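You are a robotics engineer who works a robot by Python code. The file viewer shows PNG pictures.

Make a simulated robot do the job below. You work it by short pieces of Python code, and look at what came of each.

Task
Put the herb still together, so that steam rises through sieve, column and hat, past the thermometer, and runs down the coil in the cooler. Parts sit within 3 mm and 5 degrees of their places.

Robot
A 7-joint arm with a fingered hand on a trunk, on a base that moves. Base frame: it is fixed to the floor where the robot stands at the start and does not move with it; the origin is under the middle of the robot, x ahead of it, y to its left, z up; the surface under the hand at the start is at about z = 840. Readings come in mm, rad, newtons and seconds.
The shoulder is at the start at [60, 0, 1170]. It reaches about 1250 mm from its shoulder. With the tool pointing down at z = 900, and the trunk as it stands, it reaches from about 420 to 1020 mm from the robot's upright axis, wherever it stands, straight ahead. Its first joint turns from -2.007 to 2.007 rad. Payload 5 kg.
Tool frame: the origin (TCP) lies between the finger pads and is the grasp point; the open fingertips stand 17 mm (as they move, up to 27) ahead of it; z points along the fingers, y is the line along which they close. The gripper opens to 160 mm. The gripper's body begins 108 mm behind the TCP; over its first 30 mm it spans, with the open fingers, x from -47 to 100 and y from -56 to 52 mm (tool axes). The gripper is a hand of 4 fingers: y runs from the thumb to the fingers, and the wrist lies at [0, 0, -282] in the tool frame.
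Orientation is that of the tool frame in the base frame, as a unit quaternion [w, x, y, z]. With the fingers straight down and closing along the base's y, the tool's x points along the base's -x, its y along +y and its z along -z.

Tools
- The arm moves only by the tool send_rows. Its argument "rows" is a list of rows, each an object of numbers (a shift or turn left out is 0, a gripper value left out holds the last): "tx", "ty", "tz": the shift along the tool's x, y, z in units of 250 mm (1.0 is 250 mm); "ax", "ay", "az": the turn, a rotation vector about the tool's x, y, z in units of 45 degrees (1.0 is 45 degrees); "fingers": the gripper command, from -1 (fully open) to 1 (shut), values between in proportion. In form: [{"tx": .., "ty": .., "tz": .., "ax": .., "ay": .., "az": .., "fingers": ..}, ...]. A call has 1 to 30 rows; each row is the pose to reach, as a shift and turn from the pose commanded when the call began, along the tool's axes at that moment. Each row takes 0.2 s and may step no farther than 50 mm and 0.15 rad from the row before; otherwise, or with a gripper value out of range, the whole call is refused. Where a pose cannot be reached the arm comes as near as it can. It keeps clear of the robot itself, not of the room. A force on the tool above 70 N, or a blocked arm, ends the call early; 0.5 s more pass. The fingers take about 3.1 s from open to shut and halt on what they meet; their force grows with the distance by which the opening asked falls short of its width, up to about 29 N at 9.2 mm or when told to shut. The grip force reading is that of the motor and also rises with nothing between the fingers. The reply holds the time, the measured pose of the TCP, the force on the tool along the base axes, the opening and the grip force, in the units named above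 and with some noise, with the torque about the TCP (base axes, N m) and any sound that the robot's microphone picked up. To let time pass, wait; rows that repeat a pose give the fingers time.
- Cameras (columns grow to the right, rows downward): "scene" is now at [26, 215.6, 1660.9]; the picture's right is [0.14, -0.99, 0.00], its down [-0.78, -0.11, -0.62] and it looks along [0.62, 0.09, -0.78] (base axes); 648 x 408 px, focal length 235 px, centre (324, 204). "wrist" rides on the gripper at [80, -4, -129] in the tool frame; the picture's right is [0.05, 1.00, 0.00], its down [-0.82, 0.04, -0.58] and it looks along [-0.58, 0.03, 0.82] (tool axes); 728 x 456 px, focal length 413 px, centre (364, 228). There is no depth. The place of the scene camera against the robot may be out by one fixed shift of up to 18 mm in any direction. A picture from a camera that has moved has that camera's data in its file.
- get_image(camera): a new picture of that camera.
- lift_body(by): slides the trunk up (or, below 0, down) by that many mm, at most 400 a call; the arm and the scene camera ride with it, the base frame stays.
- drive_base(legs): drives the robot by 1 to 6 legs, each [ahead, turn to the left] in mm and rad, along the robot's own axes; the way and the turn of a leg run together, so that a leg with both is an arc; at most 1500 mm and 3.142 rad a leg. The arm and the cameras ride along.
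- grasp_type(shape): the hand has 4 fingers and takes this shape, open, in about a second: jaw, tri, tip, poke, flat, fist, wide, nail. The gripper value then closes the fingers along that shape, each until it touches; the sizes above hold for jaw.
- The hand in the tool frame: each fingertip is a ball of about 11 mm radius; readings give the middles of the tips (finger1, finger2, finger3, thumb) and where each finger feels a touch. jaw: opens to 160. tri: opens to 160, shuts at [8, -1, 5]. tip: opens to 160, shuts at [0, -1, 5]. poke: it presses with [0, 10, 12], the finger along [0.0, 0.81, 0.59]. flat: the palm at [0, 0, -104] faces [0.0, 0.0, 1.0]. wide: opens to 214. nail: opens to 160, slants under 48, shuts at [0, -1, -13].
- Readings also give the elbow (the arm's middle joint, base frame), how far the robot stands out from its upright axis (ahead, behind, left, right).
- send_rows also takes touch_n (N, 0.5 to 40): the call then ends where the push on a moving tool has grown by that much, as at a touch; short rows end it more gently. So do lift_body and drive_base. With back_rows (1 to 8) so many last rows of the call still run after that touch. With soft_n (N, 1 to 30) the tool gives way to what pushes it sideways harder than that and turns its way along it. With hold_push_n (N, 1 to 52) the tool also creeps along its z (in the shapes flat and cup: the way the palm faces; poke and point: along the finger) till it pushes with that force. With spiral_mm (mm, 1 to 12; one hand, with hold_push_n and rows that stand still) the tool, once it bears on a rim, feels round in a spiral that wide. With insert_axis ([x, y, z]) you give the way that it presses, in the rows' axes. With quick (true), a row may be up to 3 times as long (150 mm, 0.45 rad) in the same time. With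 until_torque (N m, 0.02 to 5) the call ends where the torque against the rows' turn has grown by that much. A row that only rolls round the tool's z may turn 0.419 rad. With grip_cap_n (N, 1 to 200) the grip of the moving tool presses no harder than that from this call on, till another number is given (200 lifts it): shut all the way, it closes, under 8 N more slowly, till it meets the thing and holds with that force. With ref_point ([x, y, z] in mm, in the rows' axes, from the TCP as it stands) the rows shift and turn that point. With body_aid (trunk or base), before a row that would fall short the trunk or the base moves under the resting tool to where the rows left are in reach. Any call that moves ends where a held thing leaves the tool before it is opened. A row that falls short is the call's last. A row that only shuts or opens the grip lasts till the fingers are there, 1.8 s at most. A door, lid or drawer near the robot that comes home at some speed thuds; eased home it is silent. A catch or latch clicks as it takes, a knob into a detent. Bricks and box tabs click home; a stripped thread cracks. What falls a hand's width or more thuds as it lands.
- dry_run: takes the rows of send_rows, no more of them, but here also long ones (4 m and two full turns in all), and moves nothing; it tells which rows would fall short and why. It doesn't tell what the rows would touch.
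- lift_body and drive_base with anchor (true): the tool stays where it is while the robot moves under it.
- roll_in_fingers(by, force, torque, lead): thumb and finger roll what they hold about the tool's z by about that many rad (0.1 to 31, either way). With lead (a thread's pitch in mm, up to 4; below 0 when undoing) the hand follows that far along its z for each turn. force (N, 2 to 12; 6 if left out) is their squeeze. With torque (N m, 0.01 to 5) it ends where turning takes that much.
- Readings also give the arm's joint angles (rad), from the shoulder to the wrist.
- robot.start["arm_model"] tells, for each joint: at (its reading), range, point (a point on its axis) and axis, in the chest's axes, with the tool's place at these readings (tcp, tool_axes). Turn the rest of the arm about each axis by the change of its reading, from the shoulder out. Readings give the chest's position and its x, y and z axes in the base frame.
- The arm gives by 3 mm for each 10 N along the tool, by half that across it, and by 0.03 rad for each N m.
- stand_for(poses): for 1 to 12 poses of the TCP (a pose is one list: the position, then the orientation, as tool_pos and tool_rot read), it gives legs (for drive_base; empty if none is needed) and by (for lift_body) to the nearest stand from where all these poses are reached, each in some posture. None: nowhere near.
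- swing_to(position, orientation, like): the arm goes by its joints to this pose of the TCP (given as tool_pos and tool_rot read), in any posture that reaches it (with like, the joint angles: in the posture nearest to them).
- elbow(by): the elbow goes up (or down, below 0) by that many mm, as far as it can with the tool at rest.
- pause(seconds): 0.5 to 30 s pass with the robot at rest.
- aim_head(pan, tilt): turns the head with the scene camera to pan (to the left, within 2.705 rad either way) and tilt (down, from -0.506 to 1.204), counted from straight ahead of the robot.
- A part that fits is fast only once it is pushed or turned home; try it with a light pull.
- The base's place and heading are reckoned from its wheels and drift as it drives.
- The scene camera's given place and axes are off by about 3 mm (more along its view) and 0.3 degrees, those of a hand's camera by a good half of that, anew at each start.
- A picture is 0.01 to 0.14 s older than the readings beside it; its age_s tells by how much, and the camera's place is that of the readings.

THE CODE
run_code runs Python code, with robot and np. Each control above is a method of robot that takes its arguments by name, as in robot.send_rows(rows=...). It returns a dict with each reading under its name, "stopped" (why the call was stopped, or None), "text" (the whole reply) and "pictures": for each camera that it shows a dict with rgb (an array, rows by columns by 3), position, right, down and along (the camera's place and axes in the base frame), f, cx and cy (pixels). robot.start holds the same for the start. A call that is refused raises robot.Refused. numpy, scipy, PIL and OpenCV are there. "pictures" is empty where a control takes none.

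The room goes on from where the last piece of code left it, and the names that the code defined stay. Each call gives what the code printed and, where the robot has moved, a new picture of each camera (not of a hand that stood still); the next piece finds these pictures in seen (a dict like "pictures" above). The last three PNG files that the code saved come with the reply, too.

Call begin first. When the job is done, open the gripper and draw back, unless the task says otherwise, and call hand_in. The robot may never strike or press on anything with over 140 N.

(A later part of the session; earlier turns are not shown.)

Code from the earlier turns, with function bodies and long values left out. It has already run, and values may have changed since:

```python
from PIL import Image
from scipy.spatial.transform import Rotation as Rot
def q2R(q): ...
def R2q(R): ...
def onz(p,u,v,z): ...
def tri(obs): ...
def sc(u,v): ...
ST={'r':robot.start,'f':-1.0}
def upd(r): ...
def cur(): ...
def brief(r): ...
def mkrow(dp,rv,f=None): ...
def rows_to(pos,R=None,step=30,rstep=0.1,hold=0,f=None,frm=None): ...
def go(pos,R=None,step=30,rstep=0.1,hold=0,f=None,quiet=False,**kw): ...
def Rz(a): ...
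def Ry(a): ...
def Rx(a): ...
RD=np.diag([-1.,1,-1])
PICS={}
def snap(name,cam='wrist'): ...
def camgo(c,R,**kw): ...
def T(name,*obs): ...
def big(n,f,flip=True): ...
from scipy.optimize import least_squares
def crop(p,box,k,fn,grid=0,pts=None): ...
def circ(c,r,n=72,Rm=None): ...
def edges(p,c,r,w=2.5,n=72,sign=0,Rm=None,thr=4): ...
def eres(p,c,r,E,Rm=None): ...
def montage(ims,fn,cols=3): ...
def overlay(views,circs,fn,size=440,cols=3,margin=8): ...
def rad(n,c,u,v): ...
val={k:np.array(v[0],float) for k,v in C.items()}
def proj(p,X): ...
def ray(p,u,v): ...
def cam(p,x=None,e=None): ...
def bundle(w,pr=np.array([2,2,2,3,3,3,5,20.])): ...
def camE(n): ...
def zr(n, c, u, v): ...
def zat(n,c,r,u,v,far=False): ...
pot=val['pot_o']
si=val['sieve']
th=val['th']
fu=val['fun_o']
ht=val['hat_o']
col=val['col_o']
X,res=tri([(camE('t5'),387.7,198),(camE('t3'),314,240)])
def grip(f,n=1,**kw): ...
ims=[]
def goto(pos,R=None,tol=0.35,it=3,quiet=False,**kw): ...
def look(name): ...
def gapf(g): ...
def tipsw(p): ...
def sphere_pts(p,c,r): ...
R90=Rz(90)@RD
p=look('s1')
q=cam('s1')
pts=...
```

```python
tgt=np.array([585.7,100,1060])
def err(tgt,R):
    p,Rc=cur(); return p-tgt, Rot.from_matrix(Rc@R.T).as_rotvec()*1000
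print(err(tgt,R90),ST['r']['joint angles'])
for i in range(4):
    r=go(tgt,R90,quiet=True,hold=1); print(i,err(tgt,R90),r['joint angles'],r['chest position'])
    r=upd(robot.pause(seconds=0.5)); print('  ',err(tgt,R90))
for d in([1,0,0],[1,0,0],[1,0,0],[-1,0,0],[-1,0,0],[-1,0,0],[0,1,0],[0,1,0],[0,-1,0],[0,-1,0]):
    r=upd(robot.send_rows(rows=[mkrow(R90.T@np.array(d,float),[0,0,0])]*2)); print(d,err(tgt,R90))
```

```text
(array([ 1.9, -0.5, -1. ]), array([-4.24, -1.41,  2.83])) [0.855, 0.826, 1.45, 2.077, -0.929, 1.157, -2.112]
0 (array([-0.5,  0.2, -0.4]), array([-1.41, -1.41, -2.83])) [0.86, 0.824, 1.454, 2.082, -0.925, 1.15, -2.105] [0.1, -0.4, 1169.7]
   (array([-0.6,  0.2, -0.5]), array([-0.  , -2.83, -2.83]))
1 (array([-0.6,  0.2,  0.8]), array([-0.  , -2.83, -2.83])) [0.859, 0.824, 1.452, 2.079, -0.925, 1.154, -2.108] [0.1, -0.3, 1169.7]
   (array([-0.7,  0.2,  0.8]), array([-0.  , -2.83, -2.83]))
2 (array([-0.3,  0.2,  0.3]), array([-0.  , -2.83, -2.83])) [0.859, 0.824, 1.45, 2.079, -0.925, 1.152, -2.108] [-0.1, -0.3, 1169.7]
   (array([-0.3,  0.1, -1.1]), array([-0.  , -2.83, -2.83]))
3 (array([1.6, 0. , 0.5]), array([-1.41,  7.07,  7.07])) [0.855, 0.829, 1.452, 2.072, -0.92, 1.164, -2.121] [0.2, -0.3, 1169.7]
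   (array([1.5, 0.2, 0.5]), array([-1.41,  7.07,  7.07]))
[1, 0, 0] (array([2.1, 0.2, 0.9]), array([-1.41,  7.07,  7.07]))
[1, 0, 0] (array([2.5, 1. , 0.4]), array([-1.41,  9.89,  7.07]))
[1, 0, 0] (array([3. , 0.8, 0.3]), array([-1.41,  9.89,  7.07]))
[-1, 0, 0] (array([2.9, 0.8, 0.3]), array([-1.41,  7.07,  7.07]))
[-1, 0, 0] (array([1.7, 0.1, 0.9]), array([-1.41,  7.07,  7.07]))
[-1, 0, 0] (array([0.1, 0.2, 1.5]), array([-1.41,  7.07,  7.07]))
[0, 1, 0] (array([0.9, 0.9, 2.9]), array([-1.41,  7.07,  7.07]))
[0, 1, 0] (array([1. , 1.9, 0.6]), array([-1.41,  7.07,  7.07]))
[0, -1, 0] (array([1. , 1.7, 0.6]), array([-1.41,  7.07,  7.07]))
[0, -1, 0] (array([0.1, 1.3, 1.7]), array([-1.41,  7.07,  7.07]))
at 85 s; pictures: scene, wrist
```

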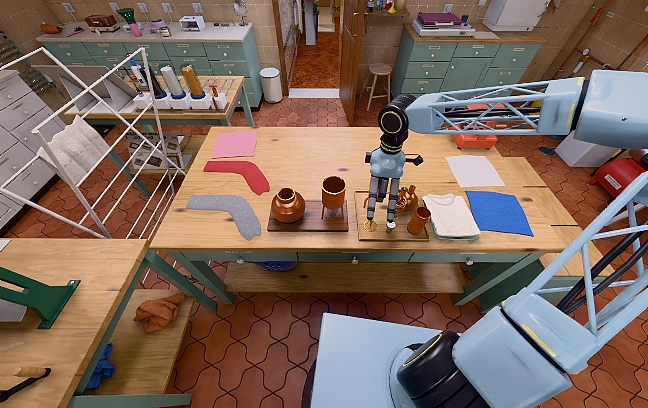

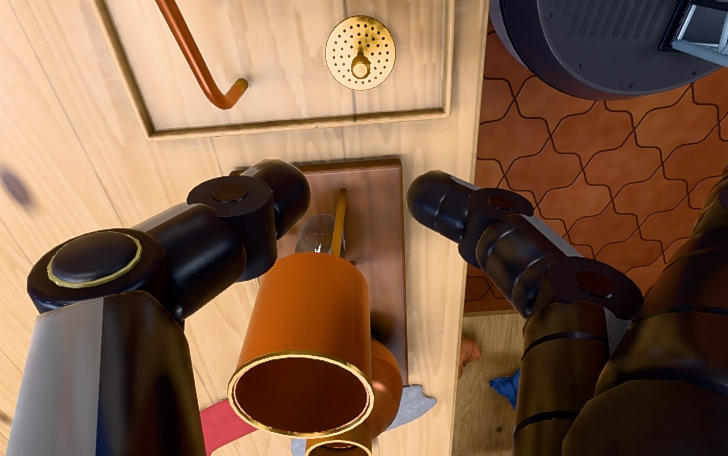

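```python
def mv(d,step=30,hold=0,f=None,quiet=True,**kw):
    p,R=cur(); d=np.array(d,float); n=max(1,int(np.ceil(np.linalg.norm(d)/step)))
    rows=[mkrow(R.T@d*(i+1)/n,[0,0,0],f) for i in range(n)]; rows+=[rows[-1]]*hold
    r=upd(robot.send_rows(rows=rows,**kw))
    if not quiet or r['stopped']: brief(r)
    return r
def fine(tgt,tol=0.45,it=5,ztol=1.0,quiet=False,**kw):
    tgt=np.array(tgt,float)
    for i in range(it):
        e=tgt-cur()[0]
        if np.linalg.norm(e[:2])<tol and abs(e[2])<ztol: break
        r=mv(e*(0.8 if np.linalg.norm(e)<4 else 1),hold=1,**kw)
        if r['stopped']: break
    if not quiet: brief(ST['r'])
def fitc(n,c,r,sign=0,free='xy',ws=(3,2,1.5),Rm=None):
    p=cam(n) if isinstance(n,str) else n; v=np.r_[np.array(c[:3],float),r]; idx=['xyzr'.index(k) for k in free]
    for w in ws:
        E=edges(p,v[:3],v[3],w=w,sign=sign,Rm=Rm)
        def f(z):
            u=v.copy();u[idx]=z; return eres(p,u[:3],u[3],E,Rm)
        s=least_squares(f,v[idx],loss='cauchy',f_scale=0.4); v[idx]=s.x
    return v,len(E),round(float(np.median(np.abs(s.fun))),2)
go([585.7,96,1000],R90,quiet=True,touch_n=6)
mv([0,0,-70],step=10,touch_n=4)
fine([585.7,95.5,925])
look('s2')
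print(fitc('s2',si,27.2,free='xyr'),fitc('s1',si,27.2,free='xyr'))
q=cam('s2');p=PICS['s2']
pts=np.concatenate([proj(q,circ(si[:3],27.2)),proj(q,circ([si[0],si[1],889.5],7.1,24))])
crop('s2',(230,0,500,260),4,'a.png',grid=20,pts=pts)
```

```text
t 92.0 pos [586.0, 95.7, 925.9] rot [-0.001, -0.706, 0.708, 0.0] F [0.0, 1.1, 0.6] T [0.01, 0.01, -0.03] gap 37.1 ff 0.1 stop None
    joints allow a turn about the tool's z of : [6.283, -1.047]
(array([585.53,  94.47, 847.72,  27.2 ]), 63, 0.24) (array([584.64,  94.86, 847.72,  26.72]), 67, 0.09)
at 93 s; pictures: scene, wrist, a.png
```

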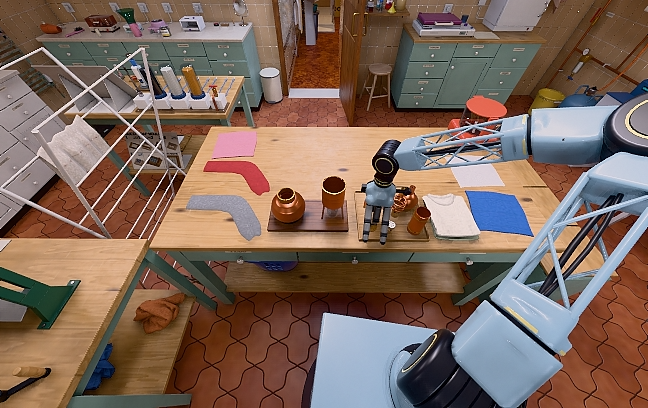

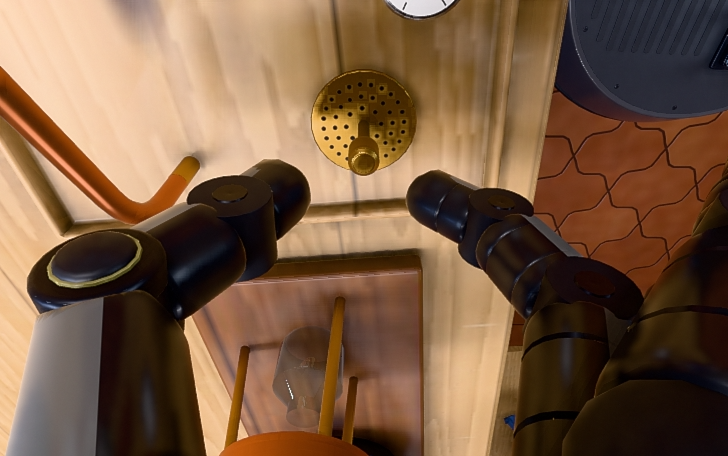

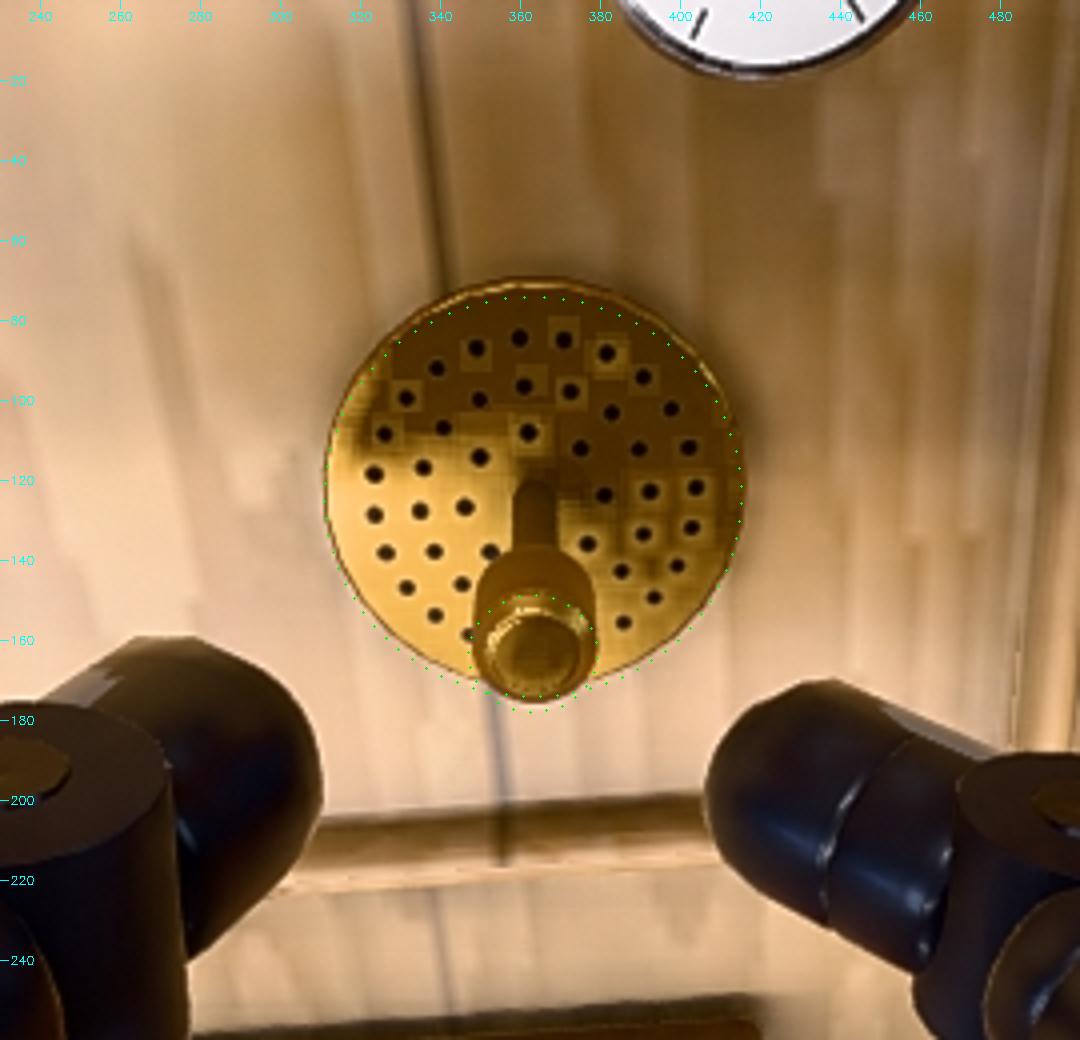

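```python
print(fitc('s2',[si[0],si[1],846],27.2,free='xyr'),fitc('s1',[si[0],si[1],846],27.2,free='xyr'))
mv(np.array([585.6,95.0,889.5])-cur()[0],step=8,touch_n=3)
fine([585.6,95.0,889.5],ztol=0.7)
look('s3')
r=grip(gapf(20),2); 
r=grip(1,3,grip_cap_n=10); print(r['text'])
look('s4')
montage([crop(n,(270,100,460,260),3,None,grid=20) for n in('s3','s4')],'a.png',cols=2)
```

```text
(array([585.49,  95.14, 846.  ,  27.44]), 65, 0.24) (array([584.62,  95.24, 846.  ,  26.85]), 67, 0.09)
t 96.4 pos [585.3, 94.8, 889.9] rot [-0.001, -0.706, 0.708, 0.0] F [-0.5, 0.4, -0.1] T [0.0, 0.01, 0.03] gap 37.1 ff 0.1 stop None
    joints allow a turn about the tool's z of : [6.283, -1.047]
time_s: 100.1
tool_pos: [585.3, 94.9, 889.7]
tool_rot: [-0.001, -0.706, 0.708, 0.0]
ft_force: [-0.2, 0.3, 0.2]
mean force: [0.21, 0.02, 0.02]
torque: [0.01, 0.04, -0.02]
finger_gap: 11.9
finger_force: 9.8
shape: tip
fingertips: [[29.8, 105.7, -2.0], [0.6, 14.5, 6.2], [-30.0, 106.4, -0.5], [0.2, -17.0, 3.1]]
touch: [-, [0.5, 6.7, 4.7], -, [0.3, -8.1, 3.9]]
joint angles: [0.707, 0.986, 1.152, 2.152, -1.225, 0.944, -1.934]
elbow: [410.9, -247.9, 1427.9]
joints allow a turn about the tool's z of: [6.283, -1.047]
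trunk travel left (down, up): [-525.0, 465.0]
robot x, y, heading: [0.2, -3.2, 0.003]
stands out: [659.0, 310.0, 350.0, 350.0]
chest position: [-0.4, 0.6, 1169.3]
chest axes: [[1.0, 0.0, -0.0001], [0.0, 1.0, 0.0], [0.0001, 0.0, 1.0]]
head pan, tilt: [0.14, 0.899]
at 101 s; pictures: scene, wrist, a.png
```

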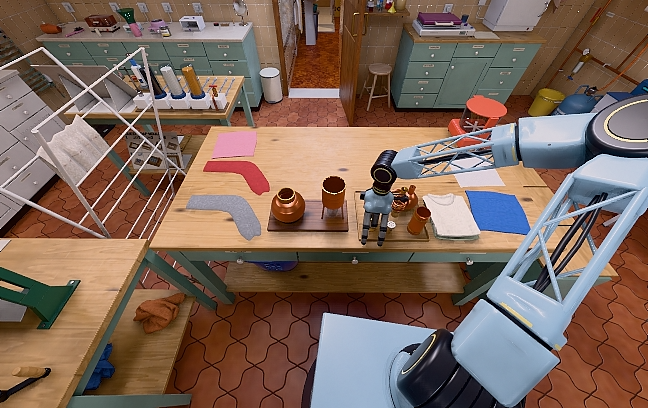

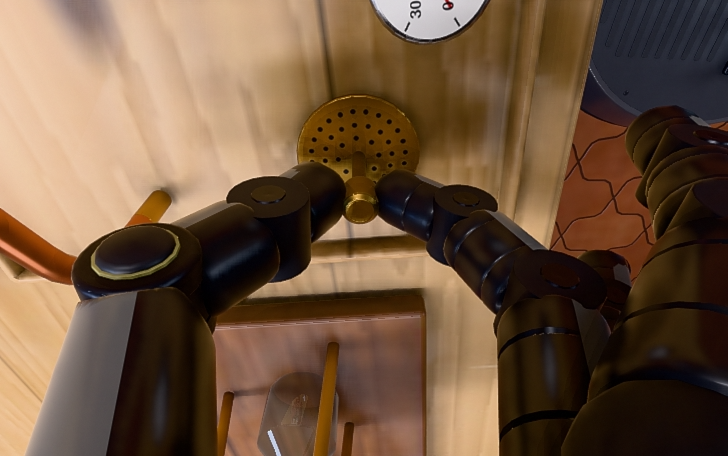

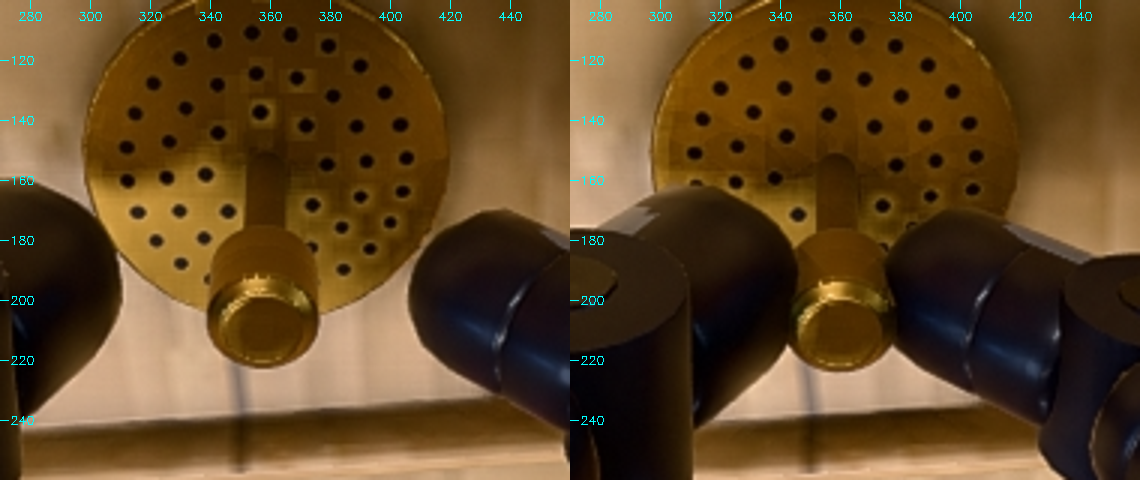

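```python
mv([0,0,24],step=6)
look('s5')
mv([0,0,170],step=17)
look('s6'); brief(ST['r']); print(ST['r']['touch'])
montage([crop(n,(280,85,440,235),3,None,grid=20) for n in('s4','s5','s6')],'a.png',cols=3)
```

```text
t 105.4 pos [585.1, 94.5, 1083.2] rot [-0.001, -0.706, 0.708, 0.0] F [0.3, -0.7, -0.3] T [0.01, 0.01, 0.0] gap 11.3 ff 9.6 stop None
    mean force : [-0.07, 0.14, -0.69]
    touch : [None, [0.4, 6.8, 6.0], None, [0.0, -7.1, 3.0]]
[None, [0.4, 6.8, 6.0], None, [0.0, -7.1, 3.0]]
at 105 s; pictures: scene, wrist, a.png
```

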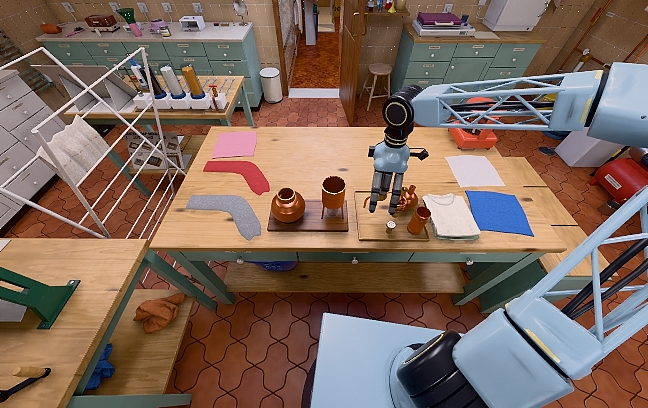

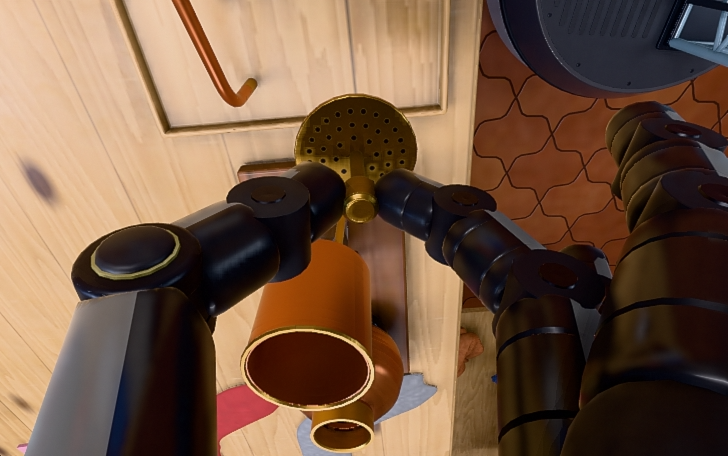

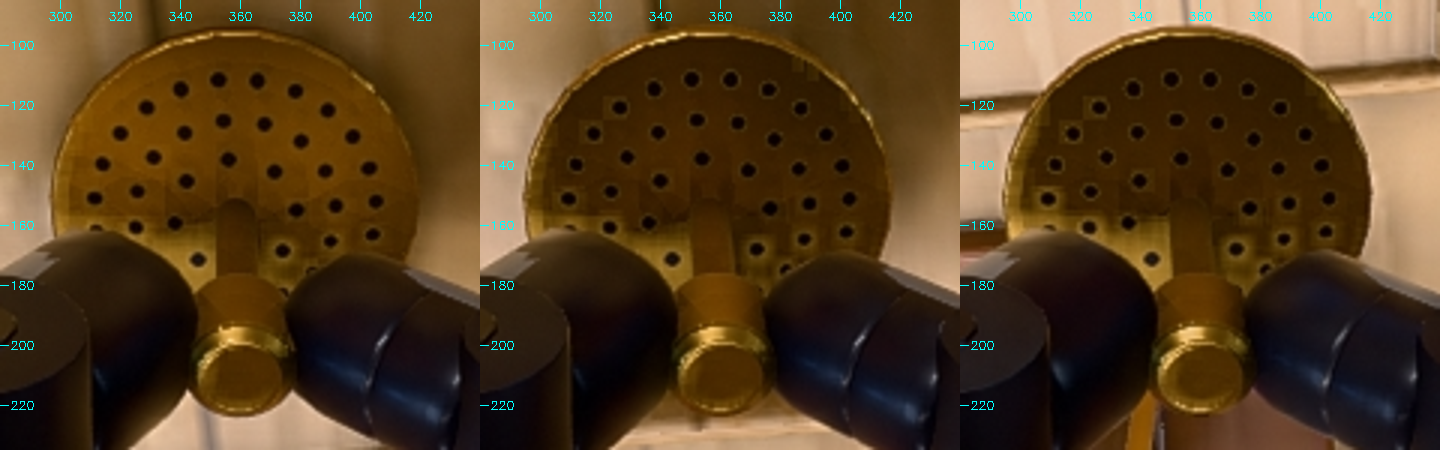

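```python
mv([0,0,50],step=17)
go([588,436,1133],step=20,quiet=True)
look('s7')
mv([0,0,-80],step=16,touch_n=4)
fine([588,436,1050])
look('s8')
for n in('s7','s8'):
    t,R=PICS[n]['tool']
    d=fitc(n,t+[1.4,0.2,-44],27.3,free='xy'); print(n,'disc',d,d[0][:3]-t,'pot',fitc(n,pot,33.08,sign=-1,free='xy'))
q=cam('s8')
crop('s8',(270,40,450,220),6,'a.png',grid=20,pts=np.concatenate([proj(q,circ(pot[:3],33.08)),proj(q,circ(d[0][:3],27.3))]))
```

```text
t 116.5 pos [588.2, 436.4, 1051.4] rot [0.002, -0.7, 0.714, -0.008] F [6.8, -15.3, 22.8] T [-0.2, -0.33, -0.46] gap 0.2 ff 10.0 stop None
    touch : [None, [5.4, 3.4, 14.5], None, [-5.9, -11.7, 15.2]]
    joints allow a turn about the tool's z of : [6.283, -1.396]
s7 disc (array([ 584.98,  167.98, 1092.  ,   27.3 ]), 3, 0.1) [  1.58   0.48 -44.  ] pot (array([589.11, 434.68, 988.74,  33.08]), 72, 0.16)
numpy/_core/fromnumeric.py:3860: RuntimeWarning: Mean of empty slice.
  return _methods._mean(a, axis=axis, dtype=dtype,
numpy/_core/_methods.py:144: RuntimeWarning: invalid value encountered in scalar divide
  ret = ret.dtype.type(ret / rcount)
s8 disc (array([ 589.41,  434.79, 1007.4 ,   27.3 ]), 3, 0.02) [  1.21  -1.61 -44.  ] pot (array([590.96, 435.12, 988.74,  33.08]), 0, nan)
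at 117 s; pictures: scene, wrist, a.png
```

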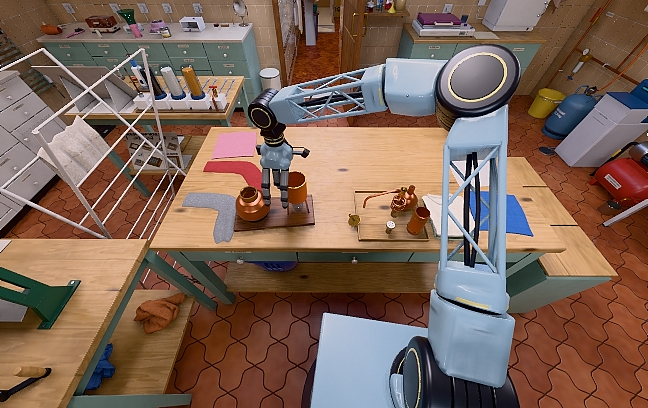

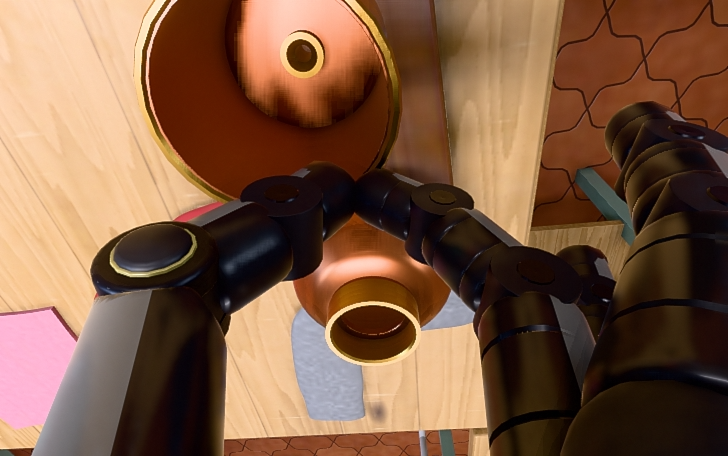

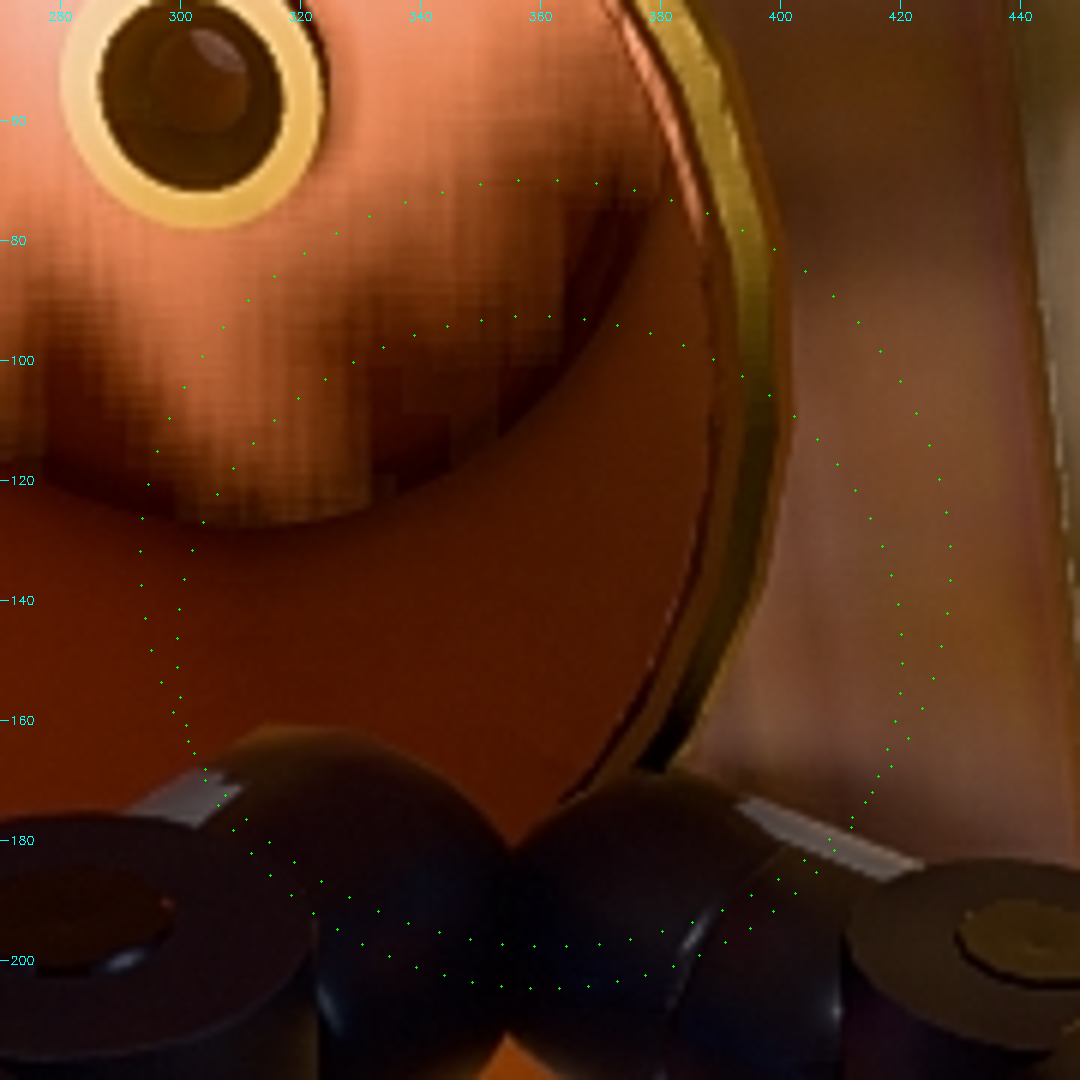

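```python
r=mv([1,-3,10],step=5,quiet=False)
r=mv([0,0,90],step=15,quiet=False)
class Halt(Exception): pass
_mv,_go=mv,go
def mv(d,step=30,hold=0,f=None,quiet=True,ok=False,**kw):
    r=_mv(d,step,hold,f,quiet,**kw)
    if r['stopped'] and not ok: raise Halt(r['stopped'])
    return r
def go(pos,R=None,step=30,rstep=0.1,hold=0,f=None,quiet=False,ok=False,**kw):
    r=_go(pos,R,step,rstep,hold,f,quiet,**kw)
    if r['stopped'] and not ok:
        brief(r); raise Halt(r['stopped'])
    return r
def fine(tgt,tol=0.45,it=5,ztol=1.0,quiet=False,**kw):
    tgt=np.array(tgt,float)
    if np.linalg.norm(tgt-cur()[0])>12: raise Halt('fine: too far')
    for i in range(it):
        e=tgt-cur()[0]
        if np.linalg.norm(e[:2])<tol and abs(e[2])<ztol: break
        r=mv(e*(0.8 if np.linalg.norm(e)<4 else 1),hold=1,**kw)
    if not quiet: brief(ST['r'])
look('m1')
Image.fromarray(PICS['s7']['rgb']).save('a.png')
```

```text
t 117.9 pos [587.3, 435.3, 1052.4] rot [-0.001, -0.702, 0.712, -0.005] F [5.7, -7.8, 1.6] T [-0.14, -0.11, -0.27] gap 0.2 ff 10.1 stop None
    touch : [None, [4.4, 2.2, 13.3], None, [-6.1, -12.2, 14.9]]
    joints allow a turn about the tool's z of : [6.283, -1.396]
t 119.5 pos [586.3, 437.1, 1144.7] rot [0.0, -0.706, 0.708, -0.001] F [-0.9, -0.7, 1.0] T [-0.02, 0.03, 0.01] gap 0.2 ff 9.8 stop None
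    joints allow a turn about the tool's z of : [5.411, -1.396]
at 120 s; pictures: scene, wrist, a.png
```

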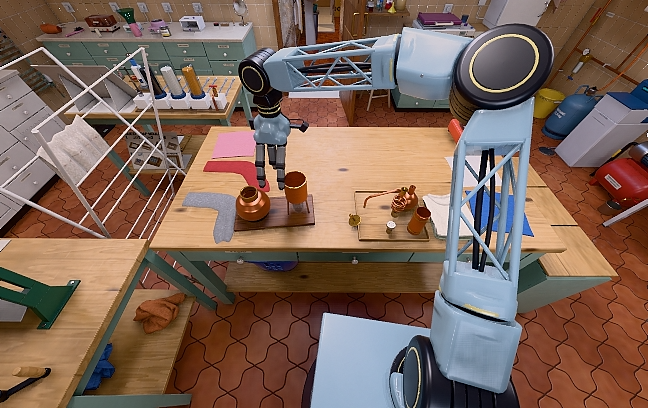

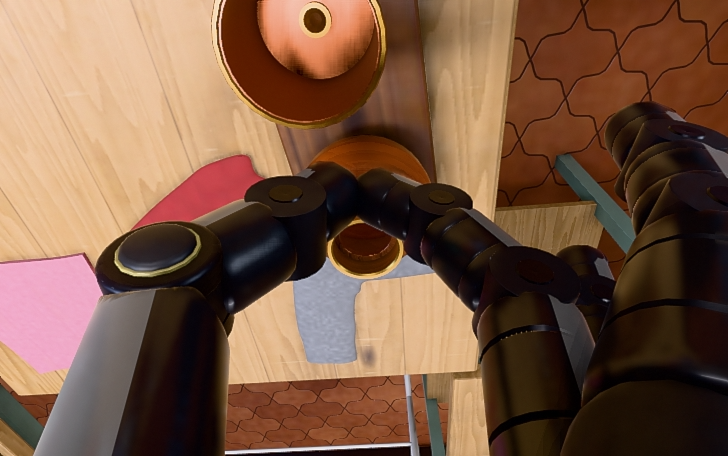

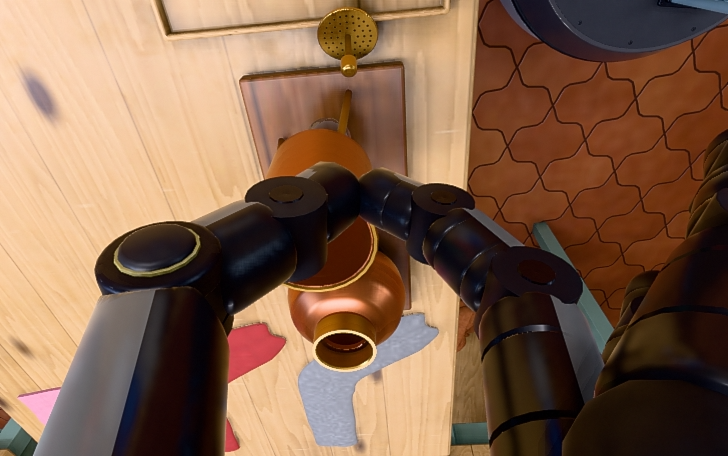

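```python
upd(robot.grasp_type(shape='jaw'))
go([560,500,1180],RD,quiet=True)
camgo([570,600,1330],Ry(20)@RD); look('m2'); snap('ms','scene')
camgo([570,350,1330],Ry(20)@RD); look('m3')
montage([crop('S1',(160,140,440,260),5,None),crop('ms',(160,140,440,260),5,None)],'a.png',cols=1)
big('m2','b.png');big('m3','c.png')
```

```text
t 126.3 pos [602.1, 604.7, 1180.9] rot [-0.172, 0.0, 0.985, -0.002] F [0.7, -0.3, 1.0] T [0.0, 0.03, 0.01] gap 158.8 ff 0.2 stop None
    mean force : [0.2, 0.22, 0.66]
    joints allow a turn about the tool's z of : [3.84, -2.618]
t 129.2 pos [599.5, 355.4, 1180.9] rot [-0.175, -0.001, 0.985, 0.001] F [-0.1, 0.9, -1.4] T [-0.02, 0.01, 0.01] gap 158.8 ff 0.1 stop None
    mean force : [-0.24, -0.98, 0.01]
    joints allow a turn about the tool's z of : [4.189, -2.793]
at 130 s; pictures: scene, wrist, a.png, b.png, c.png
```

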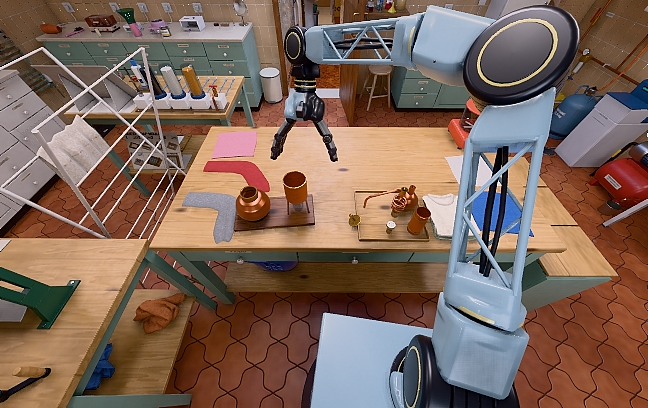

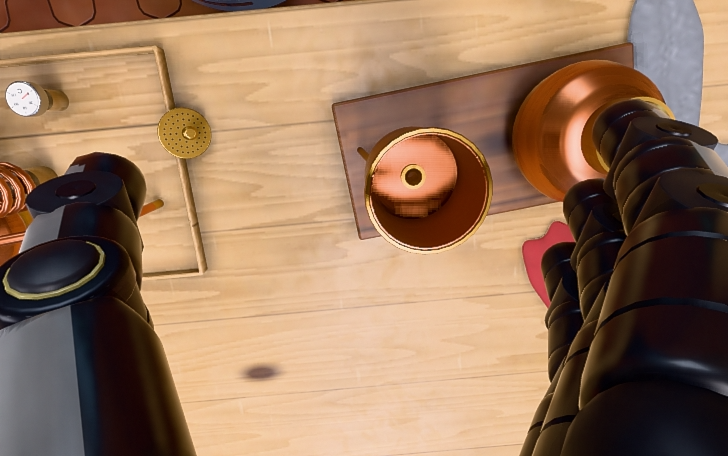

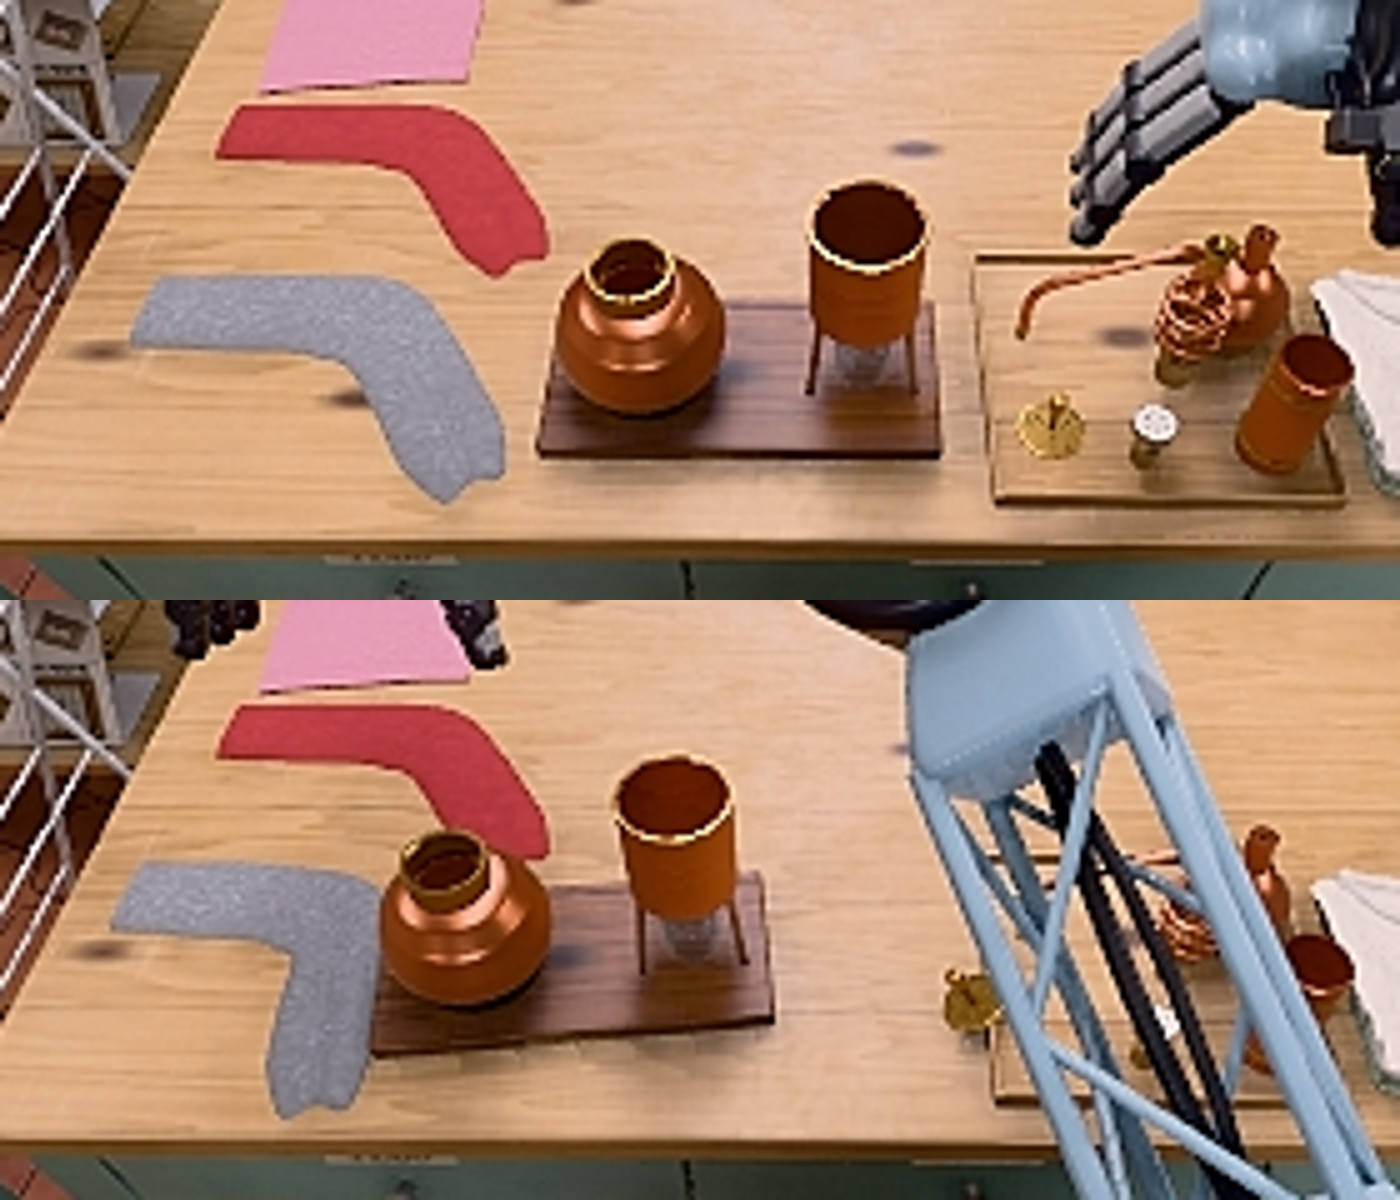

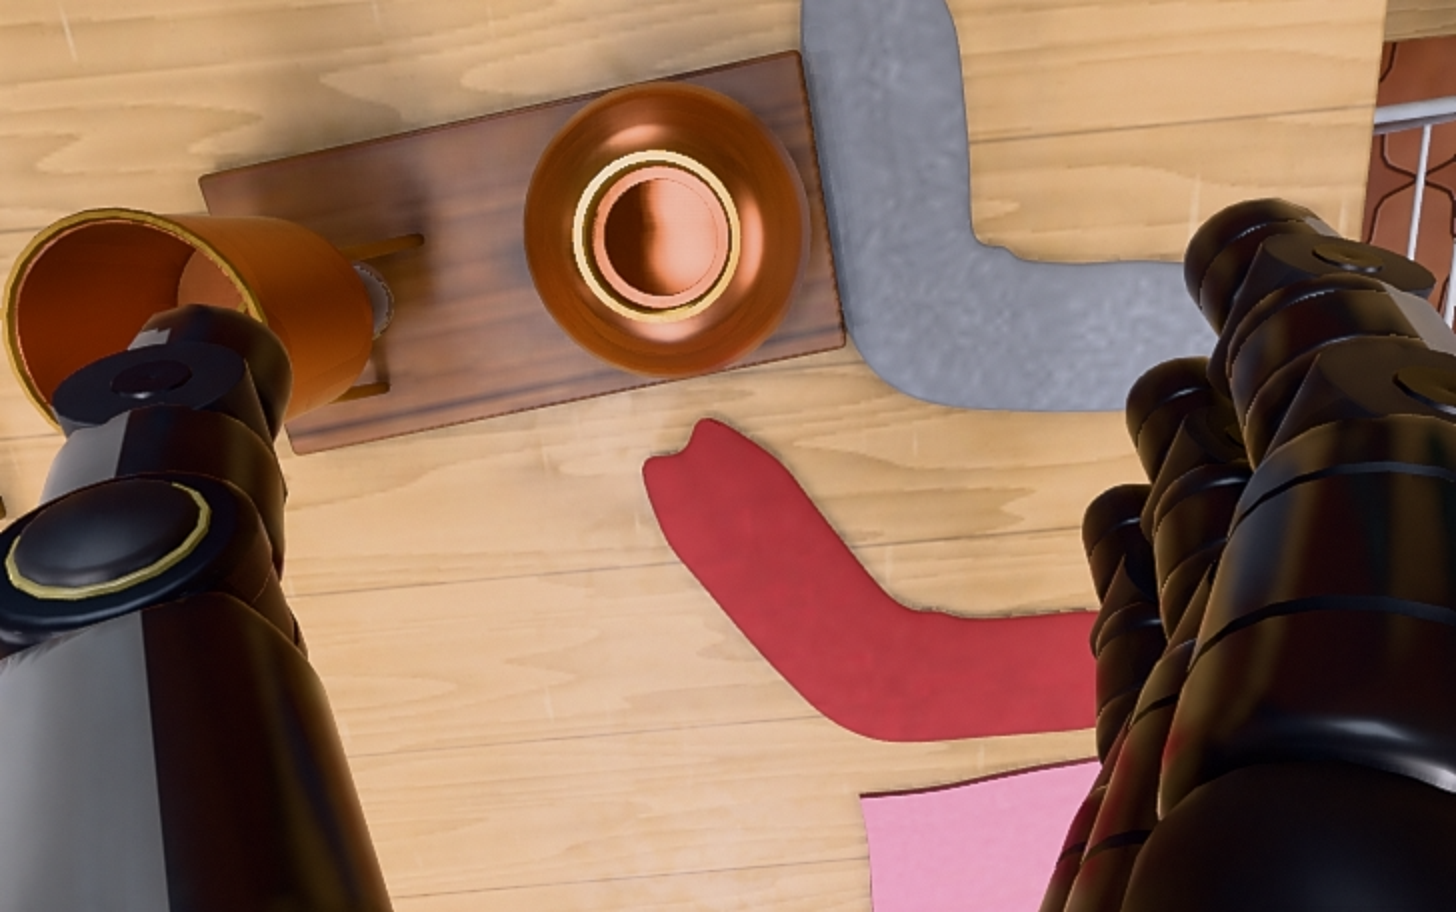

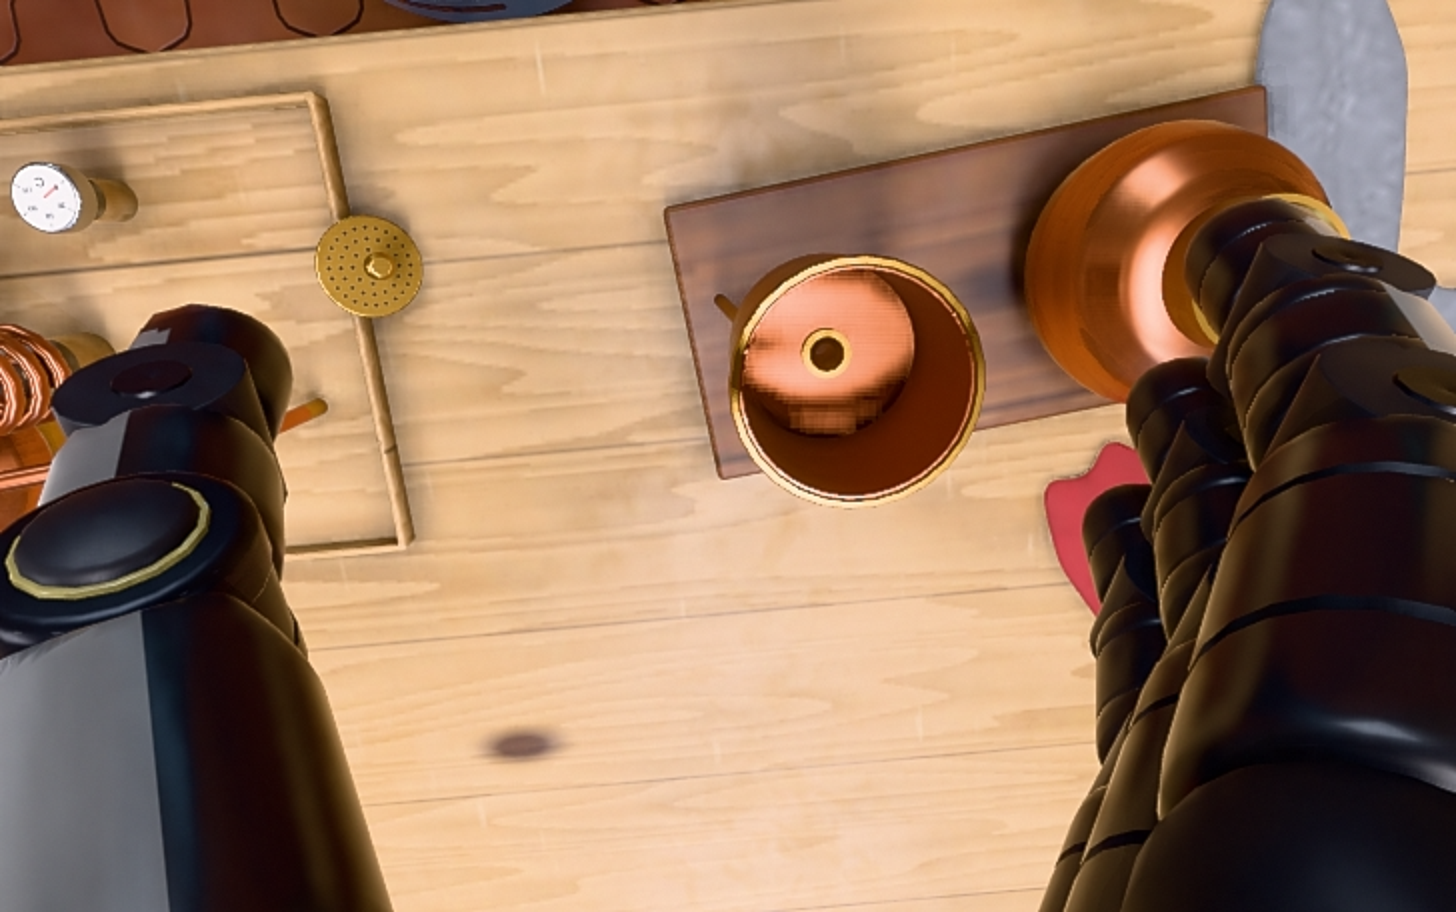

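```python
go([560,200,1150],RD,quiet=True)
camgo([480,165,1130],RD); look('n1')
go([580,170,1100],RD,quiet=True)
upd(robot.grasp_type(shape='tip')); grip(gapf(36),2)
go([590,170,1100],R90,quiet=True)
go([590,170,990],R90,touch_n=5,quiet=True); look('n2')
def box(n,X,h):
    u,v=proj(cam(n),X); return (int(u)-h,int(v)-h,int(u)+h,int(v)+h)
crop('n1',box('n1',[595,160,865],60),8,'a.png',grid=10)
crop('n2',box('n2',[595,160,865],60),8,'b.png',grid=10)
crop('m3',box('m3',[595,160,865],40),12,'c.png',grid=10)
```

```text
t 132.9 pos [558.0, 169.6, 1004.1] rot [0.002, -0.001, 1.0, 0.0] F [-0.4, -1.1, -0.2] T [0.01, 0.0, -0.02] gap 158.8 ff 0.0 stop None
    mean force : [0.5, -0.26, -0.77]
    joints allow a turn about the tool's z of : [5.236, -2.793]
at 148 s; pictures: scene, wrist, a.png, b.png, c.png
```

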